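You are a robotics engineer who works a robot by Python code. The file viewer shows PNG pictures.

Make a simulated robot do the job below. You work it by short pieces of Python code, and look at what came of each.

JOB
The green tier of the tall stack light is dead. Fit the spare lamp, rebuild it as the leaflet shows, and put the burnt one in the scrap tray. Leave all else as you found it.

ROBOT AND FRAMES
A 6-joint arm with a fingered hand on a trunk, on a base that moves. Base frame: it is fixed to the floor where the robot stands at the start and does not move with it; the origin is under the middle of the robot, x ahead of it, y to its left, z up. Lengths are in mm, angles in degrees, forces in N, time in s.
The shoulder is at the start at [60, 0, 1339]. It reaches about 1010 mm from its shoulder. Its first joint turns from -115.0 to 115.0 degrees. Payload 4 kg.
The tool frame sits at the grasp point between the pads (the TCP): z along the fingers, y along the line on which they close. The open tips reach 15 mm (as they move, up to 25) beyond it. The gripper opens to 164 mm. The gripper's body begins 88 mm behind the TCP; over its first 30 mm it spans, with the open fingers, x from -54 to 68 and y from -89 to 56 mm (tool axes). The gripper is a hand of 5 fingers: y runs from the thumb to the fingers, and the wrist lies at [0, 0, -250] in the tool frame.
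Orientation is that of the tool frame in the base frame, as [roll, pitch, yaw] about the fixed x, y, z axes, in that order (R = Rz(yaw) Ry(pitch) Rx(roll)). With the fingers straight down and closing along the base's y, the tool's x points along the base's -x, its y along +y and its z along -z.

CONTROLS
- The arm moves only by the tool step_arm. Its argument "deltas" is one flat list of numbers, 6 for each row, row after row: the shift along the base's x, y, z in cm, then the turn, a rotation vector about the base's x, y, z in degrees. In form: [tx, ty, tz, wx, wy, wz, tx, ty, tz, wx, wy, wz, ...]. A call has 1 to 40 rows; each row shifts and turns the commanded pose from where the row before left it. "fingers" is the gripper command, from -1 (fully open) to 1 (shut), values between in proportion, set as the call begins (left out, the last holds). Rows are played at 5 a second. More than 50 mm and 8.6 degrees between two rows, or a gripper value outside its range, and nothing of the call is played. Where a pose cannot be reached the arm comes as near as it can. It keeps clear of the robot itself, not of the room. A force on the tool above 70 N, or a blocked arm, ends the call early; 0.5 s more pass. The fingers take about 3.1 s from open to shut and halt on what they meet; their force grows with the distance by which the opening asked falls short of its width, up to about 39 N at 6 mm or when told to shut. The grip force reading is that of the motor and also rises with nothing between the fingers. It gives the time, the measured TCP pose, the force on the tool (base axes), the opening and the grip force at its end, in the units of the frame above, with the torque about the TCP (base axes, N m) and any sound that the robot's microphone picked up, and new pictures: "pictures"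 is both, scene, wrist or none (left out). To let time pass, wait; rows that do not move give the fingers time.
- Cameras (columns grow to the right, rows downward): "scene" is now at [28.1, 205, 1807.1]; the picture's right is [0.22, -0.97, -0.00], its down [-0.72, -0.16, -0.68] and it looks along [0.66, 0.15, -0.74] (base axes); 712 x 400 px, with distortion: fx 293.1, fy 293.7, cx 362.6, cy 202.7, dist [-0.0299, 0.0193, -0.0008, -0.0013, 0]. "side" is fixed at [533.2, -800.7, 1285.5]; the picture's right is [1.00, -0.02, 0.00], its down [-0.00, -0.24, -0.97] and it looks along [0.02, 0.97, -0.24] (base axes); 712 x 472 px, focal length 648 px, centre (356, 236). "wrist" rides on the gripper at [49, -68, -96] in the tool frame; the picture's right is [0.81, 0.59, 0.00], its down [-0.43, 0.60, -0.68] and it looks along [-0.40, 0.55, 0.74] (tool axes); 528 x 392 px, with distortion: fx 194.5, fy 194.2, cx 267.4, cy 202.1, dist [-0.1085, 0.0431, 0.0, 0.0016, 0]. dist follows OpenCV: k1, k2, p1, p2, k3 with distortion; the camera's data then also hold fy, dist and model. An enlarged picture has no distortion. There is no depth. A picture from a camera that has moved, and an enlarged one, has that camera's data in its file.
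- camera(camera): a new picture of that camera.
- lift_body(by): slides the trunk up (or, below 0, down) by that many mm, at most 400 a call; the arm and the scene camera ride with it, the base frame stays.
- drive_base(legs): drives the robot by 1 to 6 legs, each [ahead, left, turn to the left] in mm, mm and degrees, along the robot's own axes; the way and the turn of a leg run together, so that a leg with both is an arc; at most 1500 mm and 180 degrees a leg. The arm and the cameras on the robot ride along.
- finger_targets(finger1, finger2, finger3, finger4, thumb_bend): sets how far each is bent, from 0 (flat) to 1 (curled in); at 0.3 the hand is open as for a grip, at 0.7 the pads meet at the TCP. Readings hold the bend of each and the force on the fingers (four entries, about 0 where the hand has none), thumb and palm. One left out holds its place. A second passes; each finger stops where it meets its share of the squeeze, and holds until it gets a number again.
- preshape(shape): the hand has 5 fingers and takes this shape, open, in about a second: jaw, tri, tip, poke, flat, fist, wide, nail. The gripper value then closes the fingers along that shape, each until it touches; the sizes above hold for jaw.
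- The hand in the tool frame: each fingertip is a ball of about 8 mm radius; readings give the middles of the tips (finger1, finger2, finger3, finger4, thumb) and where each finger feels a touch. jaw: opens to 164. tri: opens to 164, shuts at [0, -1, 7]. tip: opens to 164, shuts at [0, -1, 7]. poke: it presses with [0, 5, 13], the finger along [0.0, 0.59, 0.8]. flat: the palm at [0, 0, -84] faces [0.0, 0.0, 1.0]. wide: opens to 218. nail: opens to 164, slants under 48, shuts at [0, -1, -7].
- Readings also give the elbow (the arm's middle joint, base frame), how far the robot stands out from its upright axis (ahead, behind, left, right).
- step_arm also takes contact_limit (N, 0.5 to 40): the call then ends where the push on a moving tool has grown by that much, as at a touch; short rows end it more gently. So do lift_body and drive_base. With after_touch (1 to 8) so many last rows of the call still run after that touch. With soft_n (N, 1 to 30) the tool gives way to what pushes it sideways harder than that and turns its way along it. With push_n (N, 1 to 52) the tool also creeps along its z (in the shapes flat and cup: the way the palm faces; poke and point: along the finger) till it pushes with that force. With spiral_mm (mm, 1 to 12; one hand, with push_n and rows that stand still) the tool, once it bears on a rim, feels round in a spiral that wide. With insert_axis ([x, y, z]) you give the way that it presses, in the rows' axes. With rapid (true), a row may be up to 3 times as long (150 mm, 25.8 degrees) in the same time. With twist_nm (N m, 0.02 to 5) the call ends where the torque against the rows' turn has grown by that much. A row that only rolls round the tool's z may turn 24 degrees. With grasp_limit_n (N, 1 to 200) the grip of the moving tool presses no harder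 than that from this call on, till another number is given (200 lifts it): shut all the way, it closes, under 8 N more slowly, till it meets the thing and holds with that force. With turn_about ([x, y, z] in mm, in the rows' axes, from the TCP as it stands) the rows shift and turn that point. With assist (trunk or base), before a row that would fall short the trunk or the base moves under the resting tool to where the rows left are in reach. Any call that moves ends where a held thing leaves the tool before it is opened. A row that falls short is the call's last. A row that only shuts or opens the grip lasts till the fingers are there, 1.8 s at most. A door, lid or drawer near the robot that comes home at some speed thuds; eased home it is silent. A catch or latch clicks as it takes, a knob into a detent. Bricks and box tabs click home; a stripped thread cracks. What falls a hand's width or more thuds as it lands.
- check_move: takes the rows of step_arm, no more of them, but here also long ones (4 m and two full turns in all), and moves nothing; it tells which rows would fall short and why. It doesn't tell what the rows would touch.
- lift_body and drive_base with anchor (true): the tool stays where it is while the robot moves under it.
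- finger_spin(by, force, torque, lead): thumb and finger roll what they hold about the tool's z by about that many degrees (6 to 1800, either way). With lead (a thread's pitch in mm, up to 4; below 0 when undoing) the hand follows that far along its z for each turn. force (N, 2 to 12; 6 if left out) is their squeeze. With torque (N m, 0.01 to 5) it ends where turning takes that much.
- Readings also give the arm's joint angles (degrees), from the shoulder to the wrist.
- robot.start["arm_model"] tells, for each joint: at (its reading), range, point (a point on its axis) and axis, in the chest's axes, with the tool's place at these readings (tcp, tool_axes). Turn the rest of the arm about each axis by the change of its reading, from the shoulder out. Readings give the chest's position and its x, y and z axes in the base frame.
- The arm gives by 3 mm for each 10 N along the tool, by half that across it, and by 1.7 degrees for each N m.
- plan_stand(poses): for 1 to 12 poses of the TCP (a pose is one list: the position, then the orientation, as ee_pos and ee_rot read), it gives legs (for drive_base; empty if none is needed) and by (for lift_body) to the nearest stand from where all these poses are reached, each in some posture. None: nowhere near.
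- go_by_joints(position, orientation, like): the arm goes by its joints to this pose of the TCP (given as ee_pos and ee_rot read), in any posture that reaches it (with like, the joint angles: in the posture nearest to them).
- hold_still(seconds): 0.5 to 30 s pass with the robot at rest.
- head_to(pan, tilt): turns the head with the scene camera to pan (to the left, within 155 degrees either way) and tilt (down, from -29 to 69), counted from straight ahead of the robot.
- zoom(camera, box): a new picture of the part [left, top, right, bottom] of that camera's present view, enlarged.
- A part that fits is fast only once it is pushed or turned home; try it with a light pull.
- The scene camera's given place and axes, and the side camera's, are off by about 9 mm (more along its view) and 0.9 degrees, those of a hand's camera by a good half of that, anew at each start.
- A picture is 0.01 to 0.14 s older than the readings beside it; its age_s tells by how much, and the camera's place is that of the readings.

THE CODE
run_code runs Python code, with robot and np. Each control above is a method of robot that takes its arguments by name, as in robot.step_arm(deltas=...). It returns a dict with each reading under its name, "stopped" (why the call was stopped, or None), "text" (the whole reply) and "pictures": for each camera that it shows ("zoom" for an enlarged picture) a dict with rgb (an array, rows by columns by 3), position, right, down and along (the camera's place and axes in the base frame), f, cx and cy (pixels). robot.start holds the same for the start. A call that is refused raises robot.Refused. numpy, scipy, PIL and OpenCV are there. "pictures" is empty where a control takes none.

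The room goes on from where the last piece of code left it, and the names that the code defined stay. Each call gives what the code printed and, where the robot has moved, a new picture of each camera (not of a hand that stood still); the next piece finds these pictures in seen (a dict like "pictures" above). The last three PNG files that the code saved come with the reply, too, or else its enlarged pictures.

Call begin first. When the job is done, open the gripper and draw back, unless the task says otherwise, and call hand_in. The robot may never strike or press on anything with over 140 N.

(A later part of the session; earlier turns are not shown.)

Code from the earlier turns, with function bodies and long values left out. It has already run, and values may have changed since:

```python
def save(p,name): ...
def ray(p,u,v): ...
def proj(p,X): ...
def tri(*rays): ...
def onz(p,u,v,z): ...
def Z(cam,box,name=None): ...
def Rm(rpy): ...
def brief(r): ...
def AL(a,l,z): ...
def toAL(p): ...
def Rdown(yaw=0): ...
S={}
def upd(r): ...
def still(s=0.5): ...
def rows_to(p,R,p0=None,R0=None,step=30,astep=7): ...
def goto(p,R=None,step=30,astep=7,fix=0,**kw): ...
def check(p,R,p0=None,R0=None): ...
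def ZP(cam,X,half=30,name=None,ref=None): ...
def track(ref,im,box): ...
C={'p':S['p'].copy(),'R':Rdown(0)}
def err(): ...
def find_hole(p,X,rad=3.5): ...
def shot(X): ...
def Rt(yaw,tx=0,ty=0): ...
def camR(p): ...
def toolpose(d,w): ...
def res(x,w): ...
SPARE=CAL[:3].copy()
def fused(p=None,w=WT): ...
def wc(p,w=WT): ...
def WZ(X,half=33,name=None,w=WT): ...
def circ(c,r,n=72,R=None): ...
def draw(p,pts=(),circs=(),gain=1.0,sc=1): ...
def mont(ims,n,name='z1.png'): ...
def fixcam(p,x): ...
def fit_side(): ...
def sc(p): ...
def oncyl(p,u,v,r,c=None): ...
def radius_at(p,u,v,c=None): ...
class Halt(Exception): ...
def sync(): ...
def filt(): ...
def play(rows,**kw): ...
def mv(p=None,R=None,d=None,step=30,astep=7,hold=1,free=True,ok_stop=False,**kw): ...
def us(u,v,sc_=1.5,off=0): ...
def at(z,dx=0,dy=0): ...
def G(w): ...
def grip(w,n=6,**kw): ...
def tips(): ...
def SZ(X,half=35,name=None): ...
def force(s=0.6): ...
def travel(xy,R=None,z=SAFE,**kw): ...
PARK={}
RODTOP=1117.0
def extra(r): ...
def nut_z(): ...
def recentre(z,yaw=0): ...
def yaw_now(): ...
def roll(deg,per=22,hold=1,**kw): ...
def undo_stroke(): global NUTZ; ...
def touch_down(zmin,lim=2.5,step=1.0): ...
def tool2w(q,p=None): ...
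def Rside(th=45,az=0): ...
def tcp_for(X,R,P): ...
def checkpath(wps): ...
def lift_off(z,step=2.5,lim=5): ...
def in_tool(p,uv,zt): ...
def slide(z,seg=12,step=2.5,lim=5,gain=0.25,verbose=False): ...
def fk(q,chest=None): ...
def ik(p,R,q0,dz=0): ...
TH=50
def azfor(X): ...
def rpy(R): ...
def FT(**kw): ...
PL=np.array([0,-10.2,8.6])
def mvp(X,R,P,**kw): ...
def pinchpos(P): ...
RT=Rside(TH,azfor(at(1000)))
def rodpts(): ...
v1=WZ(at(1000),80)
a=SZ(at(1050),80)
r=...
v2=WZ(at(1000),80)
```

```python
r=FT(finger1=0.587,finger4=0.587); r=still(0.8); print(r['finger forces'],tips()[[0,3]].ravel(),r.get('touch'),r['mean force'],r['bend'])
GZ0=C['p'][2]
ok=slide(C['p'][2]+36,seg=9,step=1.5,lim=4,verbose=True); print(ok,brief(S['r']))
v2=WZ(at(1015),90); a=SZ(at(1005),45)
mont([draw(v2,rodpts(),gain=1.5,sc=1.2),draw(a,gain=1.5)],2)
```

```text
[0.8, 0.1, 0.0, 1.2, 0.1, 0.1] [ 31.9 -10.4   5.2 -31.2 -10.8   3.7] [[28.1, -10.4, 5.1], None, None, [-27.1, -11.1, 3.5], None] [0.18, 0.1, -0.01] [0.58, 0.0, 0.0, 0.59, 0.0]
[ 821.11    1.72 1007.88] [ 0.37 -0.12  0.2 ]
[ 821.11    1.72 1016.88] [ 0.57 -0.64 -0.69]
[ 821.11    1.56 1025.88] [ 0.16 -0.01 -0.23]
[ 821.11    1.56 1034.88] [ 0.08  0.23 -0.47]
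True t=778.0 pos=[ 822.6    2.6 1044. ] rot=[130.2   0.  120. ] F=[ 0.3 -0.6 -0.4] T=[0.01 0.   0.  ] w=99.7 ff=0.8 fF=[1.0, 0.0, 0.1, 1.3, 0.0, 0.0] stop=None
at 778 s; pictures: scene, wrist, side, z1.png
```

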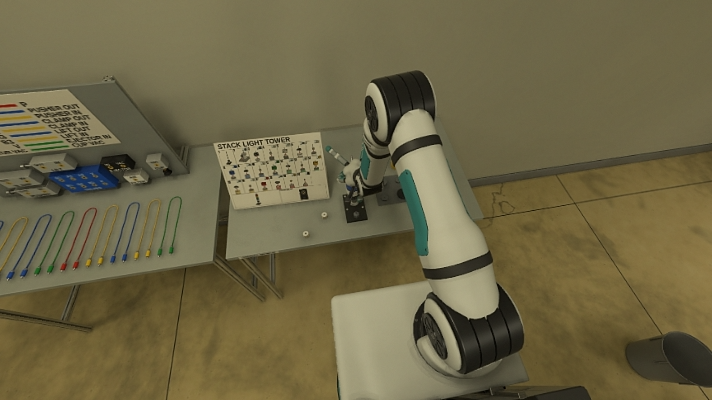

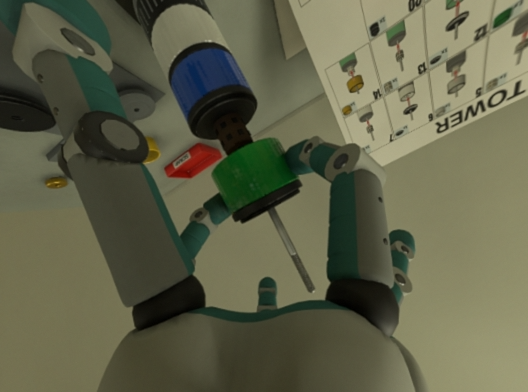

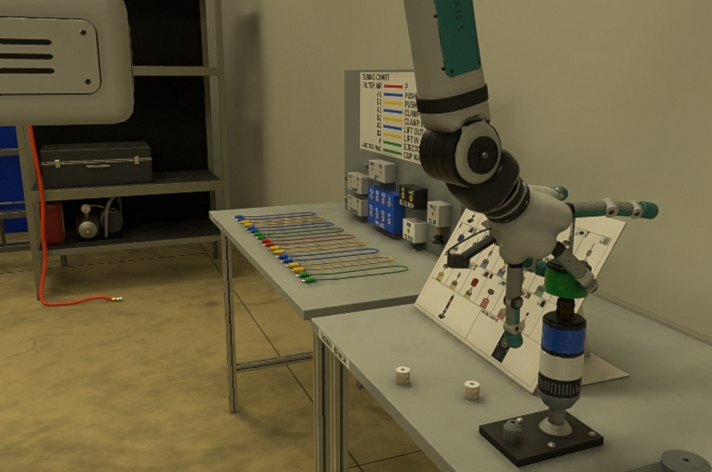

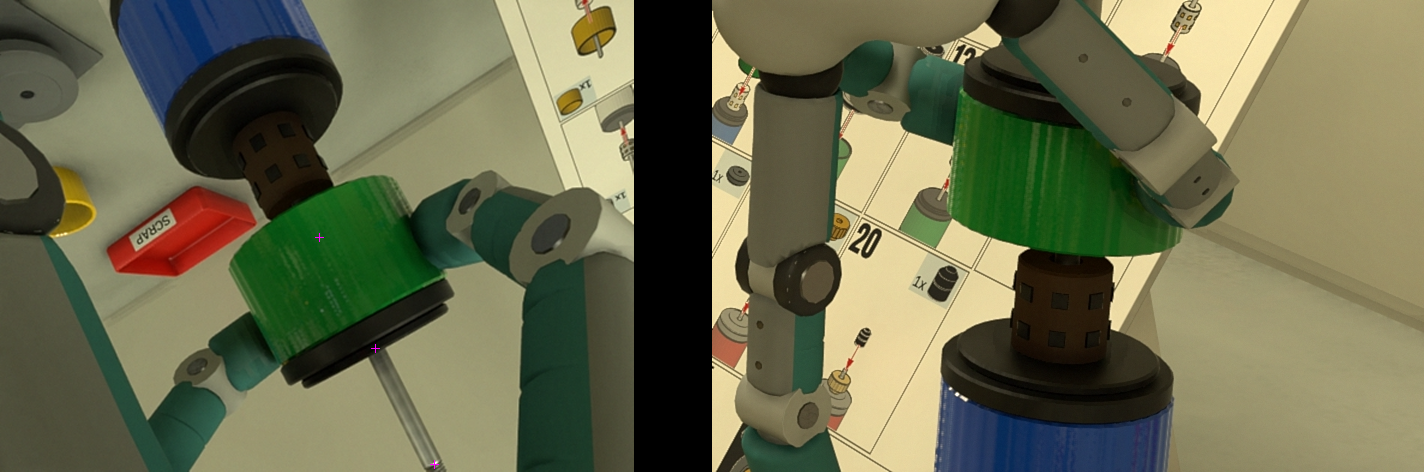

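```python
ok=slide(GZ0+0.5,seg=12,step=1.5,lim=3,verbose=True); print(ok,brief(S['r']))
def show():
    r=still(0.7); print(r['finger forces'],tips()[[0,3]].ravel(),r.get('touch'),r['mean force'],r['bend']); return r
r=FT(finger1=0.51,finger4=0.51); show()
r=FT(finger1=0.595,finger4=0.595); show(); show()
v2=WZ(at(1000),80)
mont([draw(v2,rodpts(),[(at(1003.7),28)],gain=1.5,sc=1.2)],1)
```

```text
[ 821.11    1.56 1043.88] [-0.19 -0.42 -0.56]
[ 821.11    1.56 1031.88] [-0.23 -0.08 -0.16]
[ 821.11    1.56 1019.88] [-0.39 -0.43 -0.13]
True t=786.1 pos=[ 821.3    1.3 1006.9] rot=[130.2   0.  120. ] F=[-0.5  0.7 -0.7] T=[ 0.01 -0.02  0.01] w=99.7 ff=1.3 fF=[1.3, 0.0, 0.0, 1.2, 0.1, 0.0] stop=None
[0.1, 0.0, 0.0, 0.0, 0.1, 0.0] [ 44.7 -13.5   7.3 -45.3 -13.6   6.4] None [-0.05, -0.07, 0.03] [0.51, 0.0, 0.0, 0.51, 0.0]
[12.9, 0.0, 0.1, 13.0, 0.0, 0.1] [ 32.8  -9.5   6.8 -31.9  -9.2   8.4] [[28.2, -8.9, 7.4], None, None, [-27.0, -8.6, 7.5], None] [0.25, 0.19, 0.17] [0.57, 0.0, 0.0, 0.57, 0.0]
[12.9, 0.0, 0.0, 13.0, 0.0, 0.0] [ 32.8  -9.5   6.8 -31.9  -9.2   8.4] [[28.3, -8.8, 6.4], None, None, [-26.9, -9.0, 7.7], None] [0.07, 0.09, 0.11] [0.57, 0.0, 0.0, 0.57, 0.0]
at 790 s; pictures: scene, wrist, side, z1.png
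```

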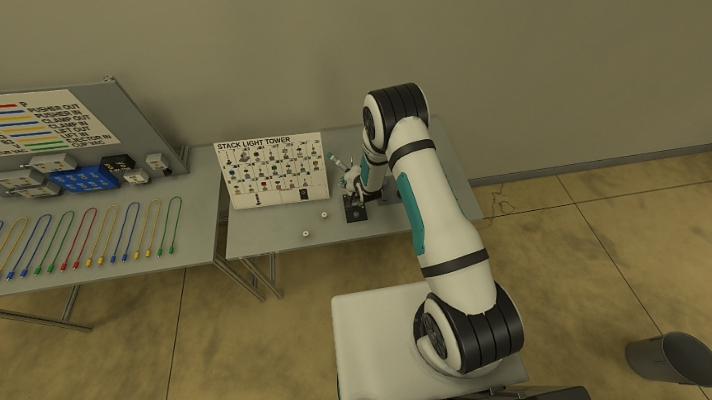

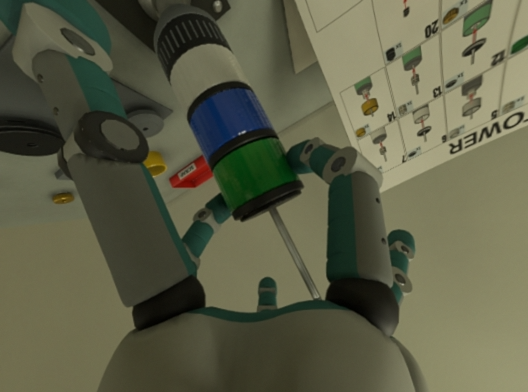

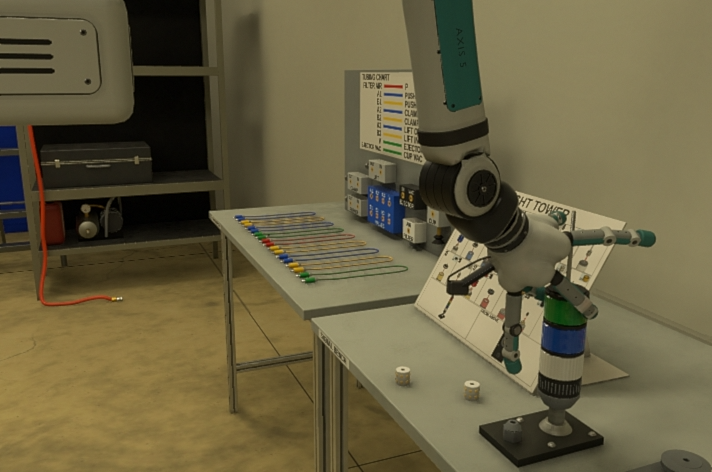

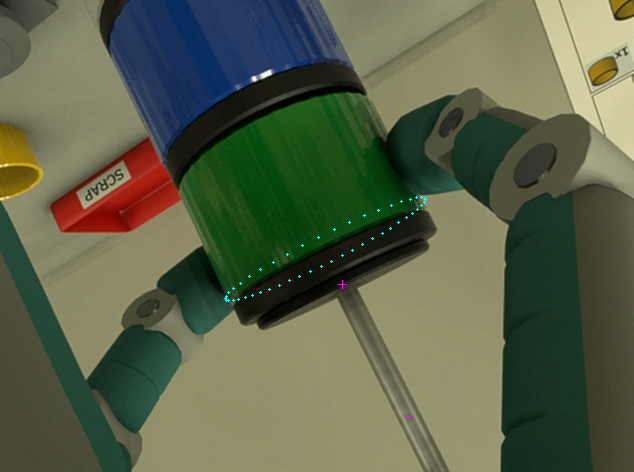

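```python
ok=slide(GZ0+100,seg=20,step=2.5,lim=4,verbose=True); print(ok,brief(S['r']))
refA=(WZ(at(1105),70),SZ(at(1108),36),C['p'].copy())
ok=slide(GZ0+128,seg=14,step=2,lim=4,verbose=True); print(ok,brief(S['r']))
refB=(WZ(at(1120),70),SZ(at(1120),36),C['p'].copy())
r=mv(d=[0,0,30],step=5,hold=2); print(brief(r),err())
refC=(WZ(at(1135),70),SZ(at(1135),45),C['p'].copy())
mont([draw(refA[0],rodpts(),gain=1.8),draw(refB[0],rodpts(),gain=1.8),draw(refC[0],rodpts(),gain=1.8)],3,'z1.png')
mont([draw(refA[1],rodpts(),gain=1.8),draw(refC[1],rodpts(),gain=1.8)],2,'z2.png')
```

```text
[ 821.11    1.56 1008.38] [-0.05  0.18 -0.13]
[ 821.11    1.56 1028.38] [-0.17  0.26 -0.24]
[ 821.11    1.56 1048.38] [-0.36  0.11  0.01]
[ 821.11    1.56 1068.38] [ 0.48  0.09 -0.82]
[ 821.11    1.56 1088.38] [-0.45  0.17 -0.46]
True t=803.1 pos=[ 821.1    0.2 1105.9] rot=[130.2   0.  120. ] F=[ 0.7  0.2 -0.2] T=[ 0.06  0.   -0.02] w=101.4 ff=12.4 fF=[13.0, 0.0, 0.1, 13.1, 0.0, 0.0] stop=None
[ 821.11    1.56 1107.88] [-0.11  0.09 -0.26]
[ 821.11    1.56 1121.88] [ 0.18  0.38 -0.32]
True t=807.7 pos=[ 822.     2.3 1134.5] rot=[130.2   0.  120. ] F=[ 1.  -0.4 -0.3] T=[ 0.04 -0.01 -0.03] w=101.4 ff=12.4 fF=[13.0, 0.0, 0.0, 13.0, 0.1, 0.0] stop=None
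t=809.5 pos=[ 821.1    1.3 1164.2] rot=[130.2   0.  120. ] F=[ 0.7  0.1 -1.3] T=[0.   0.01 0.02] w=101.4 ff=12.6 fF=[13.0, 0.1, 0.0, 13.1, 0.0, 0.0] stop=None e=[-0.01 -0.22 -1.41] er=[-0.08  0.13 -0.26]
at 810 s; pictures: scene, wrist, side, z1.png, z2.png
```

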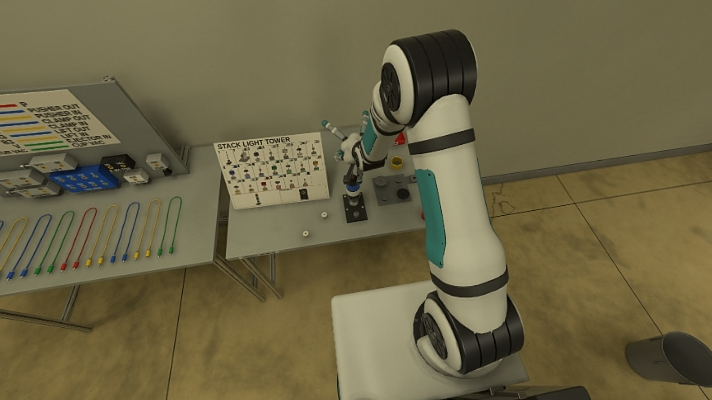

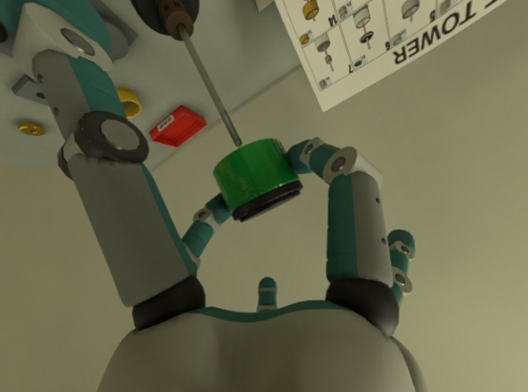

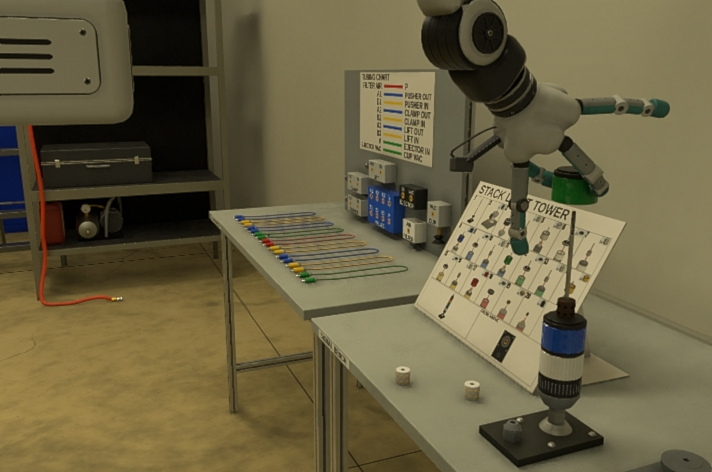

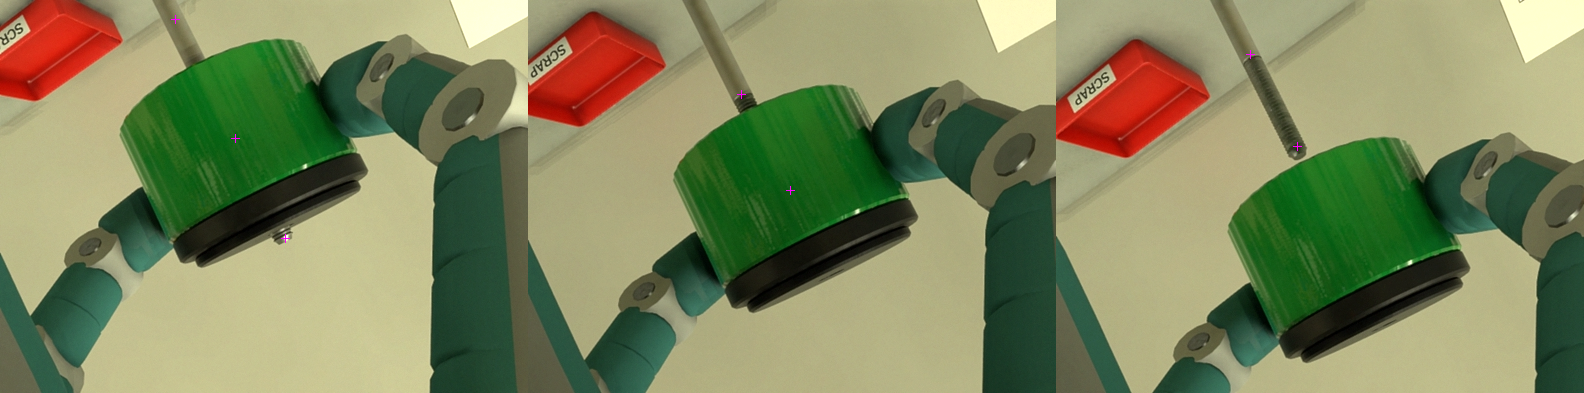

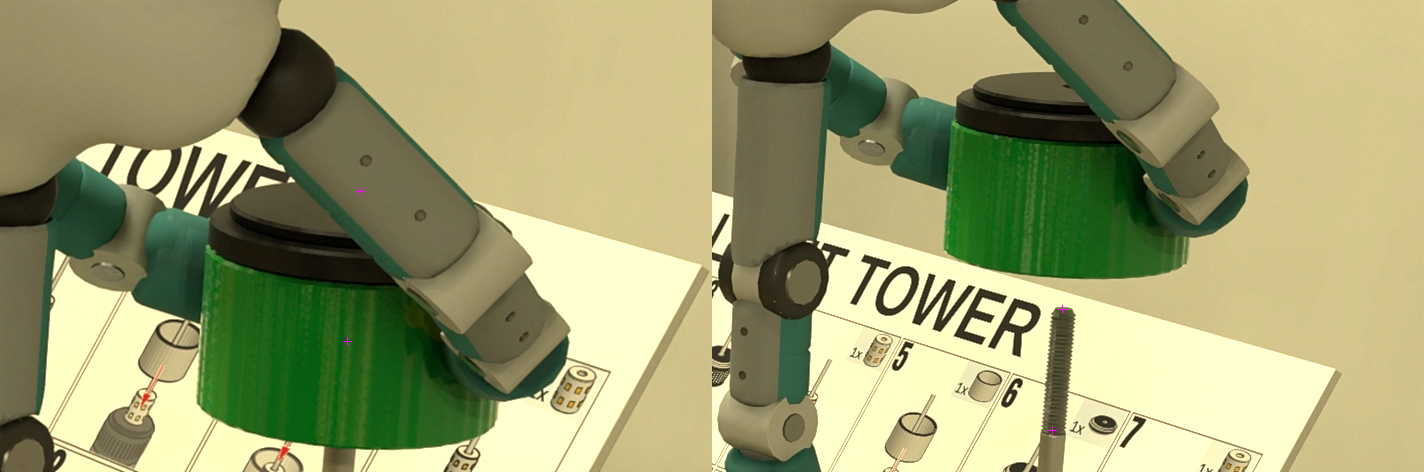

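```python
Xg=AL(646,-455,0); Rg=Rside(TH,azfor(Xg+[0,0,820]))
r=mv(d=[0,0,12],step=6)
zc=pinchpos(PL)[2]
r=mvp(np.r_[Xg[:2],zc],Rg,PL,step=10,astep=3)
r=mvp(np.r_[Xg[:2],880],Rg,PL,step=15); r=mvp(np.r_[Xg[:2],836],Rg,PL,step=5,contact_limit=4,hold=2); print(err())
r=touch_down(C['p'][2]-20,2.0); print(pinchpos(PL),force()); GPUT=(C['p'].copy(),C['R'])
g0=WZ(pinchpos(PL),70)
r=FT(finger1=0.49,finger4=0.49); show()
g1=WZ(pinchpos(PL),70); Xl=pinchpos(PL)
r=mv(d=[0,0,50],step=6,hold=2)
b3=WZ(np.r_[Xl[:2],825],60)
mont([draw(g0,gain=1.5),draw(g1,gain=1.5),draw(b3,[np.r_[Xl[:2],841.5]],[(np.r_[Xl[:2],841.5],24.5)],gain=1.8)],3)
PARK['green']=np.r_[Xl[:2],832]
```

```text
e=[-0.5   1.2  -0.72] er=[-0.   0.  -0.1]
  >> ["stopped in row 18: the force on the tool changed by as much as was asked; the commanded pose now lies on the row's line, as far along as the tool got"]
touch: t=826.2 pos=[ 767.7 -190.3  832.4] rot=[130.    0.  104.6] F=[0.  0.4 0.5] T=[-0.04 -0.01  0.03] w=101.5 ff=13.2 fF=[13.2, 0.0, 0.0, 13.0, 0.0, 0.0] stop=stopped in row 18: the force on the tool changed by as much as was asked; th
[ 766.73 -190.39  819.06] [-0.42  0.12  0.44]
[0.1, 0.1, 0.1, 0.1, 0.1, 0.0] [ 48.5 -16.3   6.3 -48.8 -15.5   6.3] None [-0.02, -0.17, -0.02] [0.49, 0.0, 0.0, 0.49, 0.0]
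at 831 s; pictures: scene, wrist, side, z1.png
```

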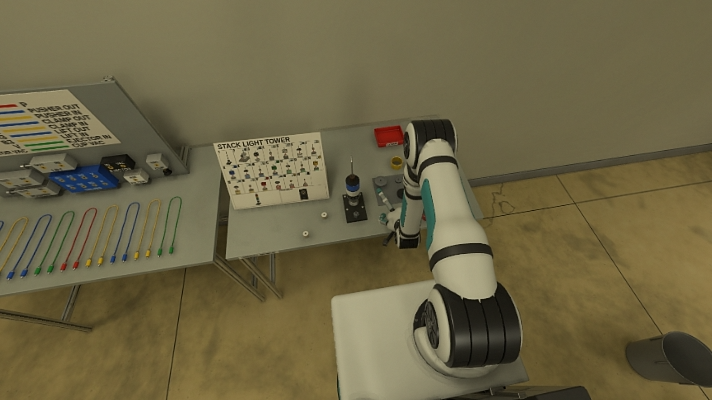

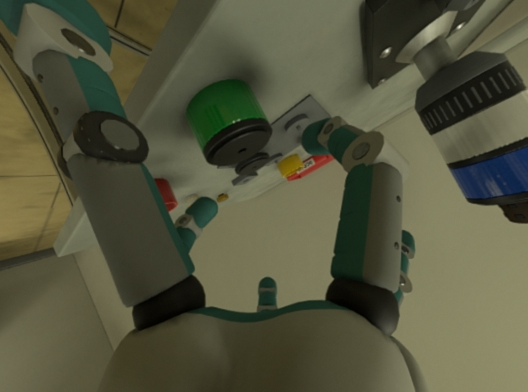

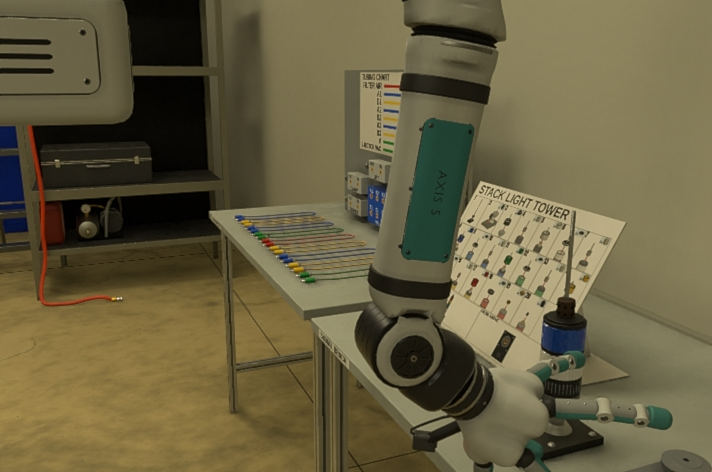

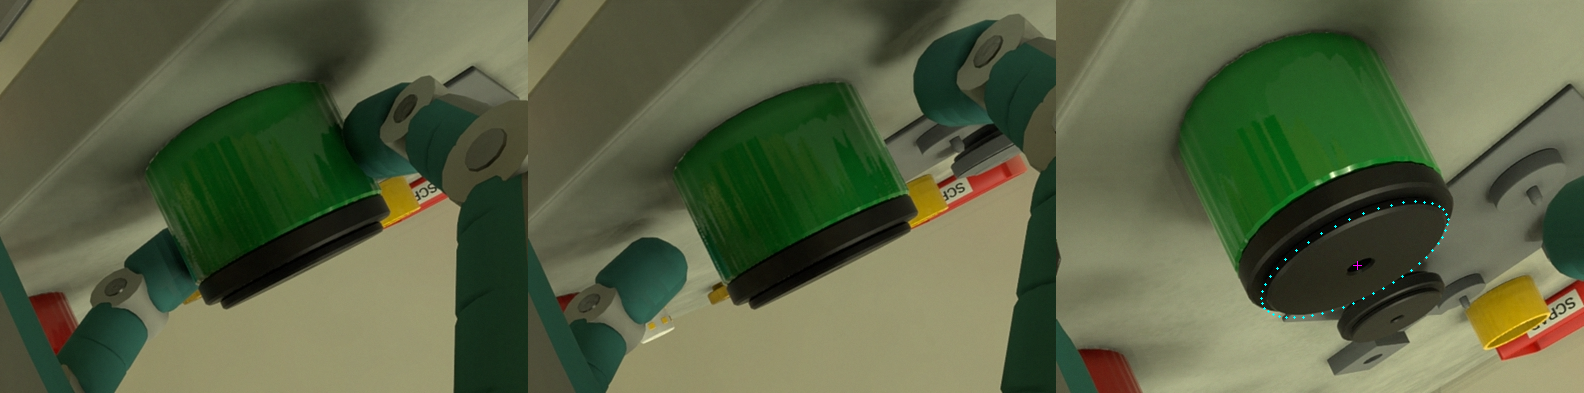

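```python
PM=np.array([0,-5.3,7.5])
r=mv(np.r_[C['p'][:2],1180]); r=FT(finger1=0.585,finger4=0.585)
r=mvp(at(1160),RT,PM); r=mvp(at(1030),RT,PM,step=5,hold=2,contact_limit=3); print(err())
r=mvp(at(992),RT,PM,step=3,hold=2,contact_limit=3); print(brief(r),err())
v1=WZ(at(992),50)
r=FT(finger1=0.675,finger4=0.675); show(); show()
v2=WZ(at(992),50); a=SZ(at(992),36)
mont([draw(v1,[at(992),at(1000)],[(at(999.8),11)],gain=1.8,sc=1.2),draw(v2,[at(992)],[(at(999.8),11)],gain=1.8,sc=1.2),draw(a,gain=1.8)],2)
```

```text
e=[ 0.67 -0.34  0.51] er=[-0.23  0.06 -0.07]
t=845.5 pos=[ 820.5    0.8 1002. ] rot=[130.2   0.2 120.3] F=[-0.3  0.7  0.4] T=[-0.03 -0.01  0.  ] w=99.8 ff=0.0 fF=[0.0, 0.0, 0.0, 0.0, 0.0, 0.0] stop=None e=[1.09 0.15 0.93] er=[-0.23  0.06 -0.07]
[11.5, 0.0, 0.1, 11.5, 0.0, 0.1] [ 16.2  -3.7   7.4 -16.3  -4.5   8.5] [[10.9, -3.6, 9.0], None, None, [-11.1, -4.7, 7.3], None] [-1.19, -0.65, 0.14] [0.65, 0.0, 0.0, 0.65, 0.0]
[11.5, 0.1, 0.0, 11.5, 0.1, 0.0] [ 16.2  -3.7   7.4 -16.3  -4.5   8.5] [[10.4, -2.6, 8.0], None, None, [-11.0, -5.2, 7.0], None] [-1.63, -1.23, -0.15] [0.65, 0.0, 0.0, 0.65, 0.0]
at 848 s; pictures: scene, wrist, side, z1.png
```

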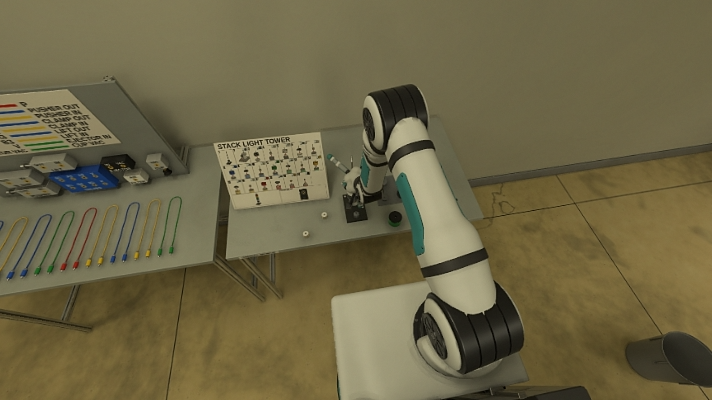

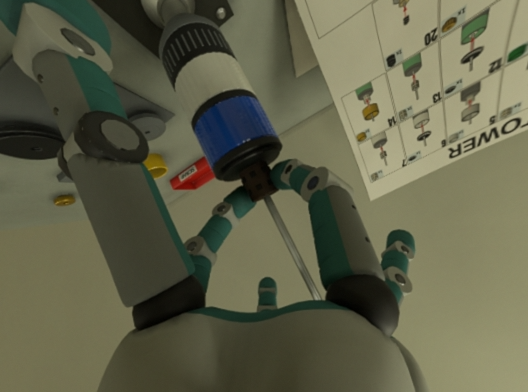

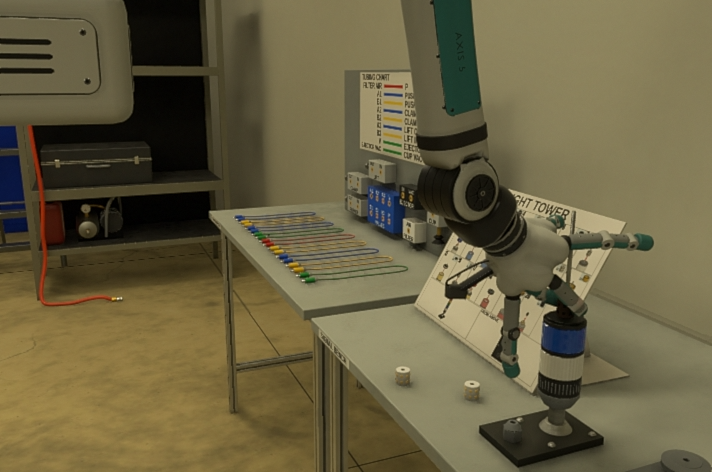

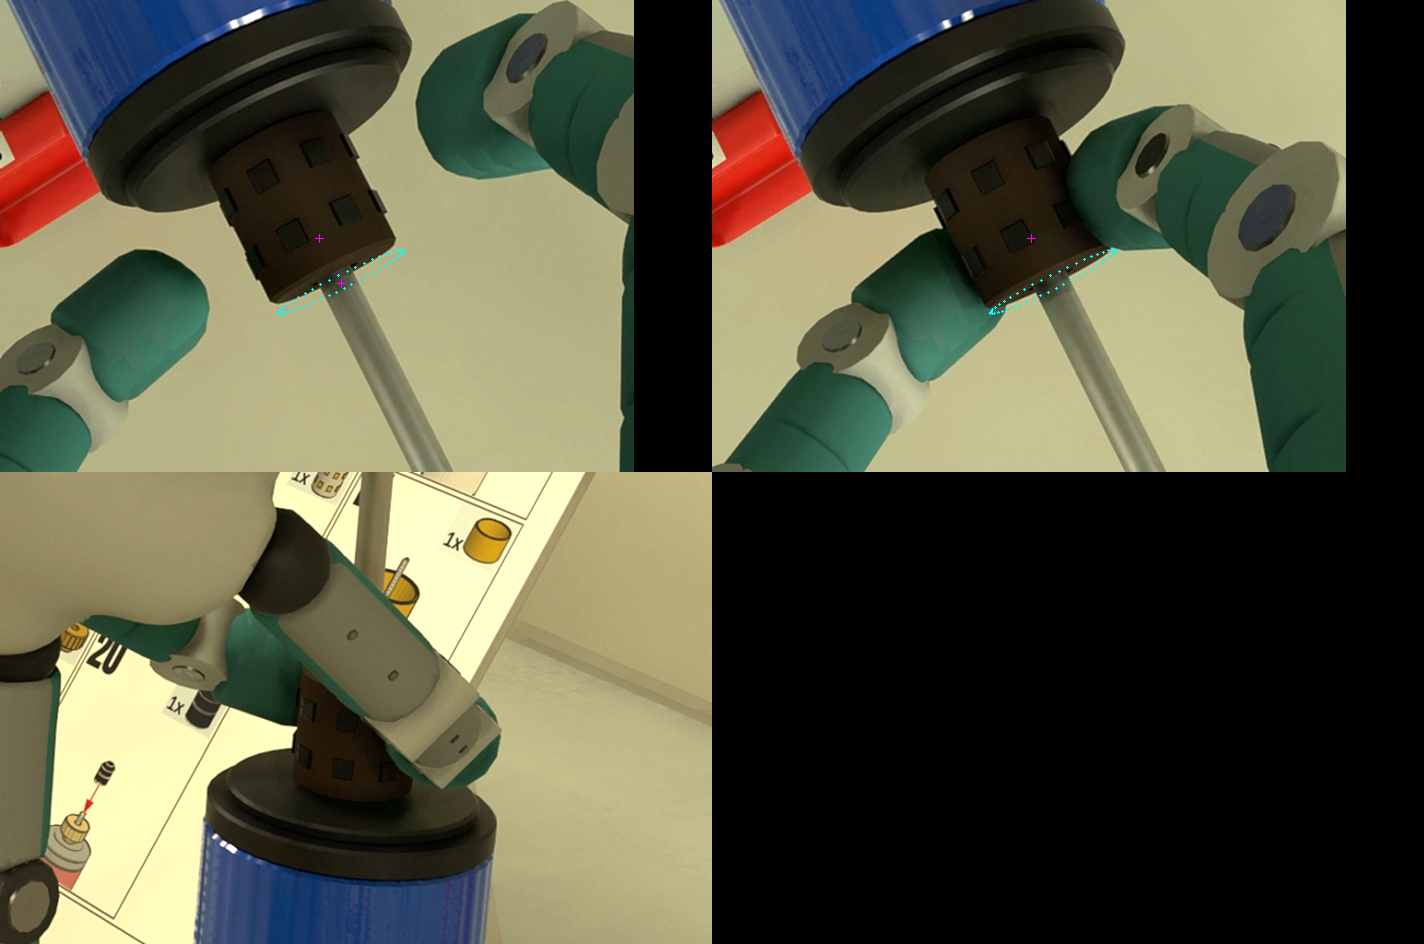

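```python
MZ0=C['p'][2]
ok=slide(MZ0+125,seg=16,step=2.5,lim=4,verbose=True); print(ok,brief(S['r']))
mA=(WZ(at(1115),50),SZ(at(1115),30),C['p'].copy())
ok=slide(MZ0+148,seg=8,step=2,lim=4,verbose=True); print(ok,brief(S['r']))
mB=(WZ(at(1125),50),SZ(at(1125),30),C['p'].copy())
mont([draw(mA[0],rodpts(),gain=1.8,sc=1.2),draw(mB[0],rodpts(),gain=1.8,sc=1.2),draw(mA[1],rodpts(),gain=1.8),draw(mB[1],rodpts(),gain=1.8)],2,'z1.png')
```

```text
[ 819.41    0.65 1001.07] [-1.23 -1.09 -0.19]
[ 819.1     0.38 1017.07] [-0.04  0.64 -0.18]
[ 819.1     0.54 1033.07] [ 0.97 -1.27 -0.58]
[ 819.34    0.22 1049.07] [-1.19 -0.59 -0.55]
[ 819.04    0.22 1065.07] [-0.5   0.25  0.15]
[ 819.04    0.22 1081.07] [-0.65  1.9  -0.2 ]
[ 818.88    0.69 1097.07] [ 0.21 -0.03 -0.1 ]
[ 818.88    0.69 1113.07] [ 0.43 -0.21 -0.19]
True t=869.3 pos=[ 819.1    0.1 1127.8] rot=[130.1  -0.3 120.4] F=[ 0.9 -0.9 -0.8] T=[-0.02  0.03 -0.01] w=103.7 ff=11.0 fF=[10.8, 0.1, 0.0, 11.5, 0.0, 0.0] stop=None
[ 818.88    0.69 1126.07] [ 0.47 -1.08 -0.14]
[ 818.88    0.42 1134.07] [0.19 0.35 0.11]
[ 818.88    0.42 1142.07] [-0.43  0.1   0.04]
True t=874.7 pos=[ 818.2    0.6 1152.5] rot=[130.1  -0.3 120.4] F=[-0.3  0.2 -0.1] T=[ 0.01  0.02 -0.05] w=103.8 ff=10.8 fF=[11.1, 0.1, 0.0, 11.1, 0.0, 0.0] stop=None
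at 875 s; pictures: scene, wrist, side, z1.png
```

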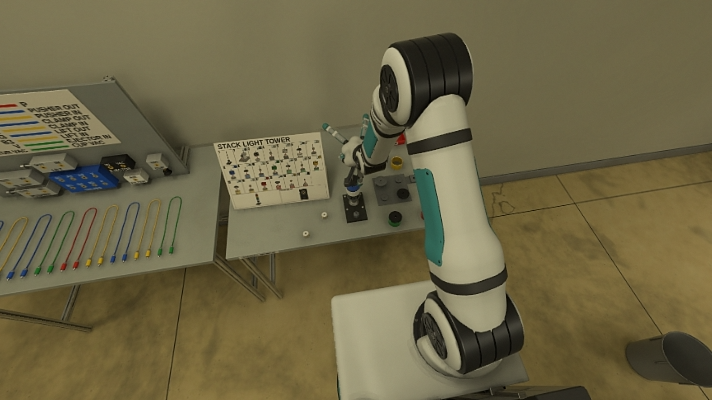

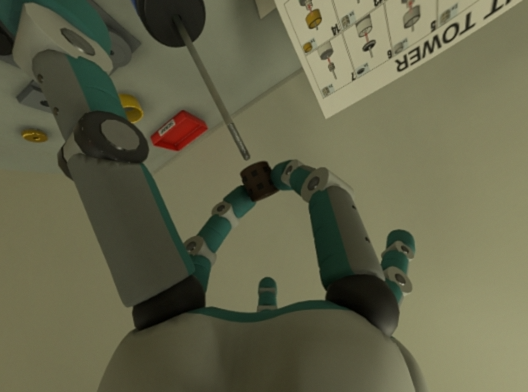

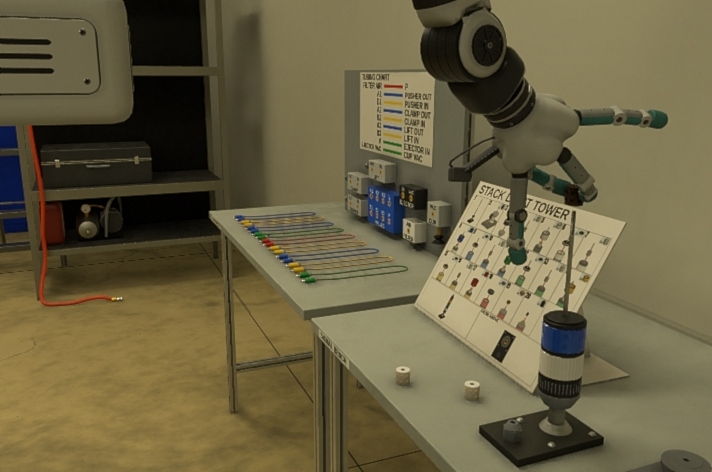

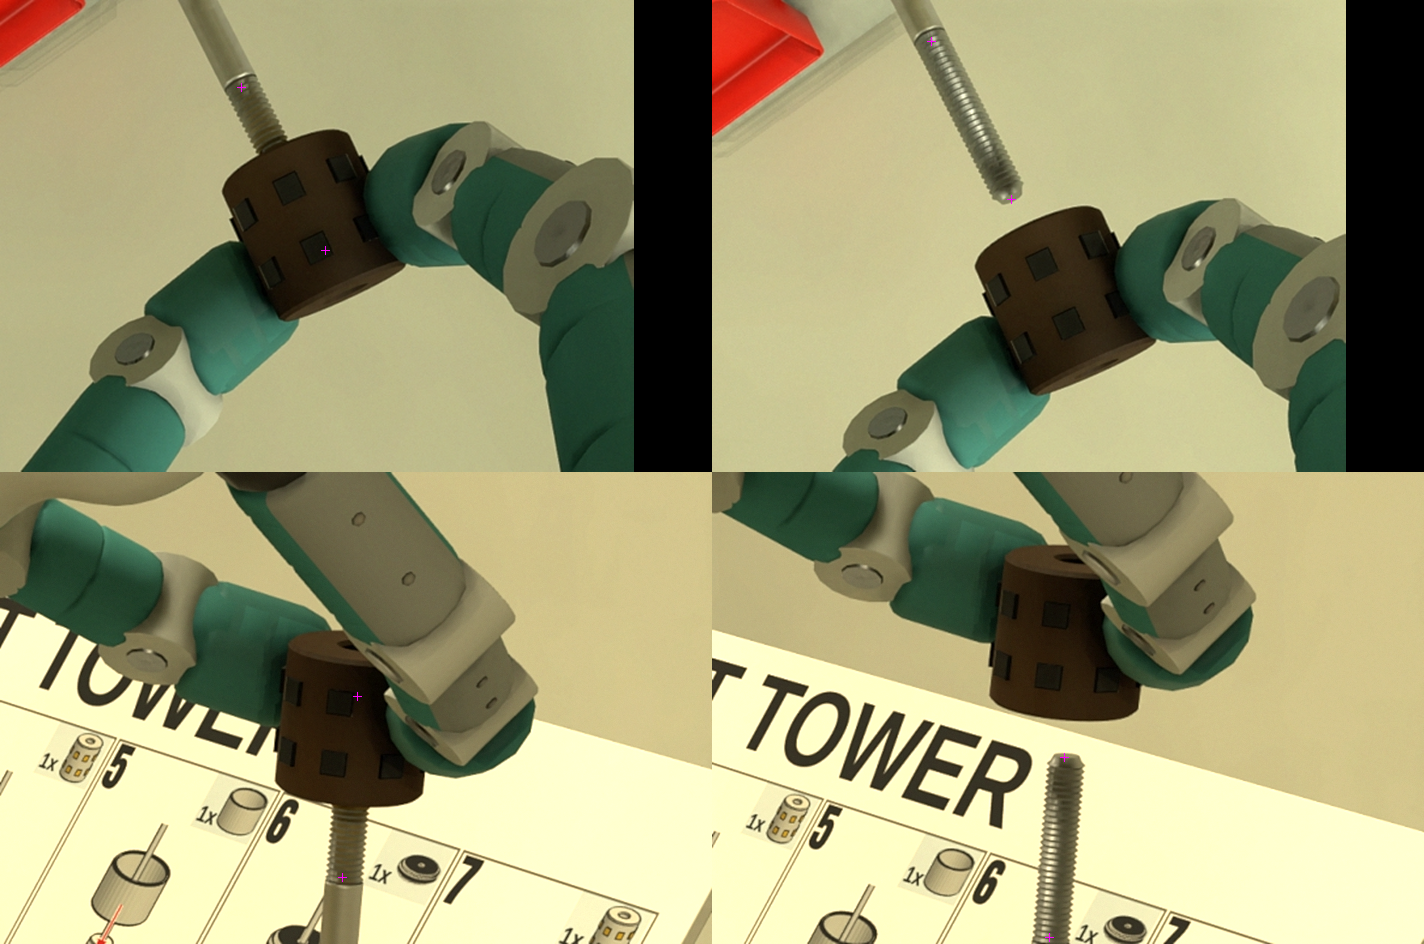

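```python
Xb=AL(638,20,0); Rb=Rside(TH,33); print(azfor(Xb+[0,0,820]))
print(checkpath([(C['p']+[0,0,20],C['R']),(tcp_for(np.r_[Xb[:2],1160],Rb,PM),Rb),(tcp_for(np.r_[Xb[:2],812],Rb,PM),Rb)]))
r=mv(d=[0,0,20],step=6); zc=pinchpos(PM)[2]
r=mvp(np.r_[Xb[:2],zc],Rb,PM,step=15,astep=3)
r=mvp(np.r_[Xb[:2],900],Rb,PM,step=20); r=mvp(np.r_[Xb[:2],828],Rb,PM,step=5,contact_limit=4,hold=2); print(err())
r=touch_down(C['p'][2]-18,2.0); print(pinchpos(PM),force())
g0=WZ(pinchpos(PM),50)
r=FT(finger1=0.585,finger4=0.585); show()
Xl=pinchpos(PM); r=mv(d=[0,0,55],step=6,hold=2)
b3=WZ(np.r_[Xl[:2],815],50)
mont([draw(g0,gain=1.5),draw(b3,[np.r_[Xl[:2],824]],[(np.r_[Xl[:2],824],11)],gain=1.8)],2)
PARK['burnt']=np.r_[Xl[:2],824]
```

```text
39.354861374580224
(5, ['every row is in reach'])
e=[ 2.02 -0.56  2.22] er=[0.13 0.32 0.25]
  >> ["stopped in row 15: the force on the tool changed by as much as was asked; the commanded pose now lies on the row's line, as far along as the tool got"]
touch: t=891.2 pos=[586.1 245.5 825.7] rot=[130.1  -0.3 144.5] F=[ 0.9 -1.3  2. ] T=[-0.02  0.02  0.02] w=104.2 ff=11.2 fF=[10.9, 0.0, 0.1, 11.1, 0.0, 0.0] stop=stopped in row 15: the force on the tool changed by as much as was asked; th
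[587.94 249.27 816.82] [ 0.66 -0.01  1.35]
[0.1, 0.1, 0.0, 0.1, 0.0, 0.0] [ 31.1  -9.9   6.9 -30.6 -10.6   7. ] None [-0.05, 0.13, 0.14] [0.58, 0.0, 0.0, 0.58, 0.0]
at 896 s; pictures: scene, wrist, side, z1.png
```

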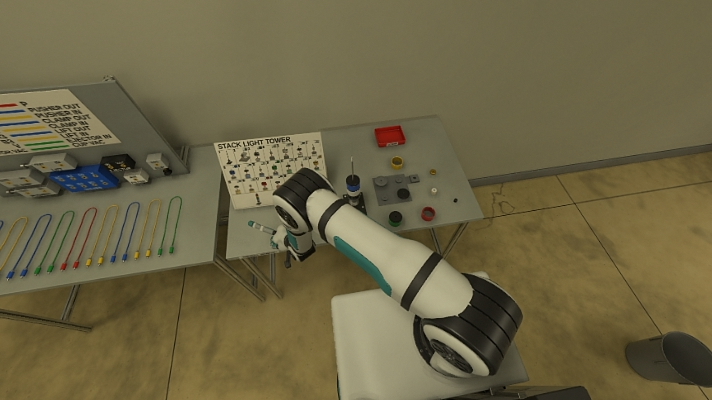

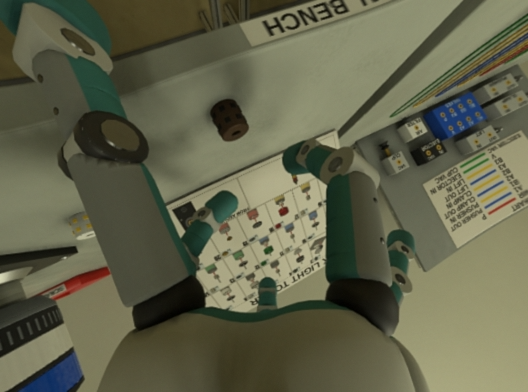

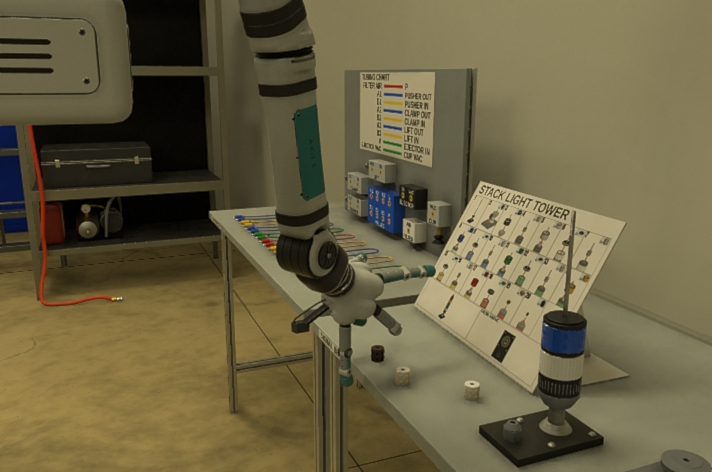

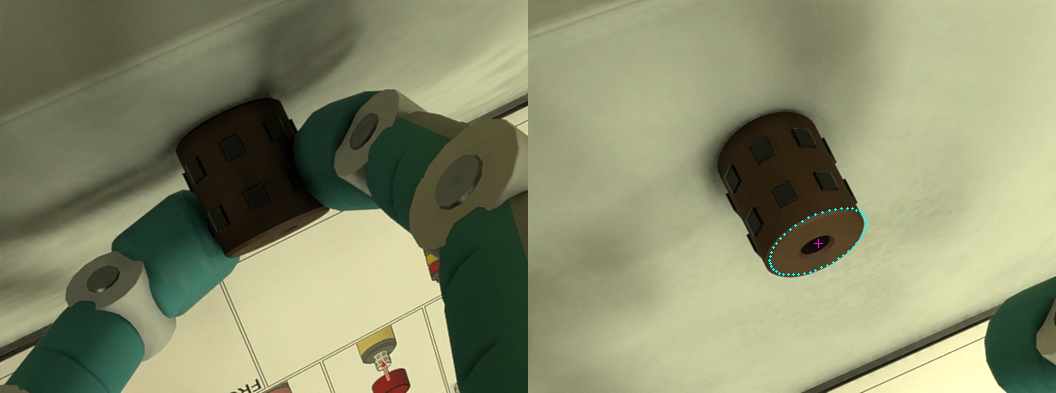

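```python
Rs=Rside(TH,28)
r=mv(d=[0,0,50]); r=mvp(np.r_[SPARE[:2],920],Rs,PM,step=15); r=mvp(np.r_[SPARE[:2],870],Rs,PM,step=10,hold=2); print(err())
b1=WZ(np.r_[SPARE[:2],815],50)
r=mvp(np.r_[SPARE[:2],816.5],Rs,PM,step=3,hold=2,contact_limit=3); print(err())
b2=WZ(np.r_[SPARE[:2],815],50); a=SZ(np.r_[SPARE[:2],815],25)
mont([draw(p,[SPARE],[(SPARE,11)],gain=1.5) for p in (b1,b2)]+[draw(a,[SPARE],gain=1.5)],3)
```

```text
e=[-0.32 -1.23 -0.15] er=[0.24 0.02 0.17]
e=[-0.91 -0.5  -1.15] er=[0.24 0.02 0.17]
at 904 s; pictures: scene, wrist, side
```

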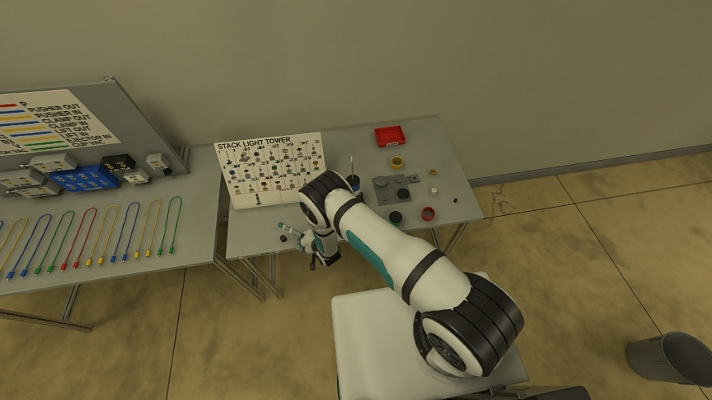

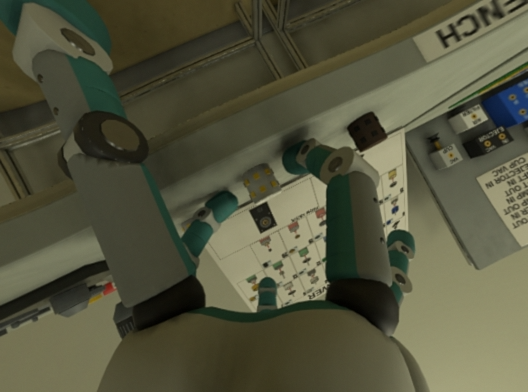

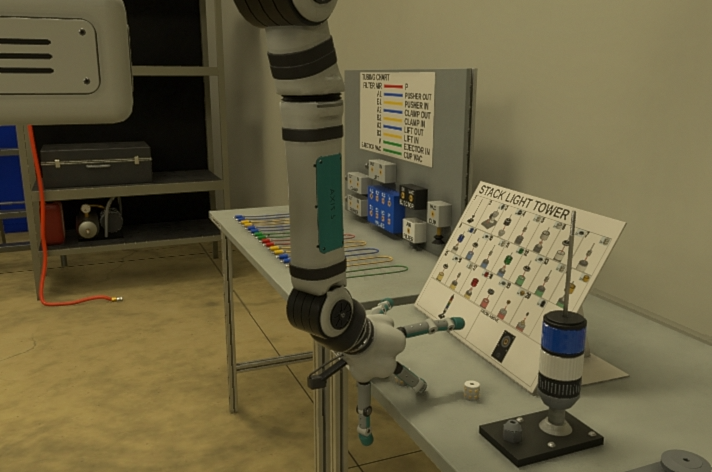

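```python
mont([draw(p,[SPARE],[(SPARE,11)],gain=1.5) for p in (b1,b2)]+[draw(a,[SPARE],gain=1.5)],2,'z2.png')
```

```text
at 904 s; pictures: z2.png
```

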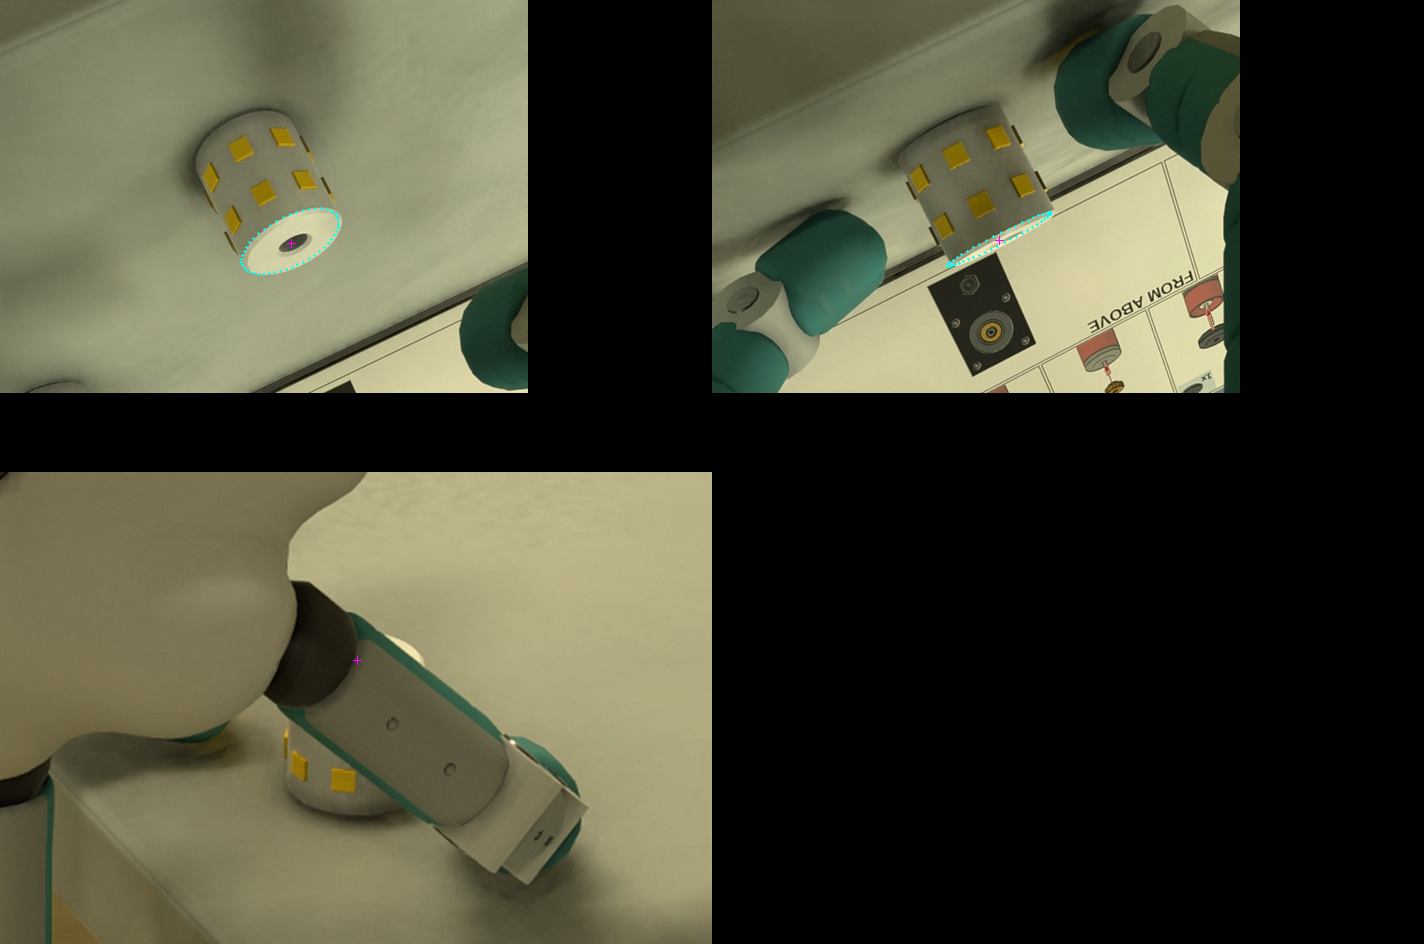

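```python
r=FT(finger1=0.675,finger4=0.675); r=show()
assert min(r['finger forces'][0],r['finger forces'][3])>5
r=mv(d=[0,0,20],step=3); show()
r=mvp(np.r_[SPARE[:2],1165],Rs,PM,step=20); r=mvp(at(1165),RT,PM,step=15,astep=3); show()
r=mvp(at(1140),RT,PM,step=5,hold=3); print(err(),C['p'],mB[2])
w=WZ(at(1125),50); s=SZ(at(1125),30)
mont([draw(w,rodpts(),gain=1.5,sc=1.2),draw(s,rodpts(),gain=1.3)],2,'z1.png')
```

```text
[10.9, 0.1, 0.0, 10.8, 0.1, 0.0] [ 15.8  -4.7   9.4 -16.5  -4.2   7.9] [[10.6, -3.8, 8.8], None, None, [-11.3, -3.5, 7.7], None] [-0.04, -0.03, 0.12] [0.65, 0.0, 0.0, 0.65, 0.0]
[10.8, 0.0, 0.0, 10.8, 0.0, 0.0] [ 15.8  -4.7   9.4 -16.5  -4.2   7.9] [[11.6, -3.8, 10.3], None, None, [-11.4, -3.9, 8.5], None] [0.18, -0.49, 0.26] [0.65, 0.0, 0.0, 0.65, 0.0]
[10.9, 0.0, 0.0, 10.8, 0.0, 0.0] [ 15.8  -4.7   9.4 -16.5  -4.2   7.9] [[10.8, -3.7, 8.9], None, None, [-11.0, -4.2, 8.0], None] [-0.04, -0.11, -0.02] [0.65, 0.0, 0.0, 0.65, 0.0]
e=[ 0.52  0.92 -0.24] er=[-0.3   0.02  0.01] [ 819.28    0.78 1148.84] [ 818.88    0.42 1149.07]
at 919 s; pictures: scene, wrist, side, z1.png
```

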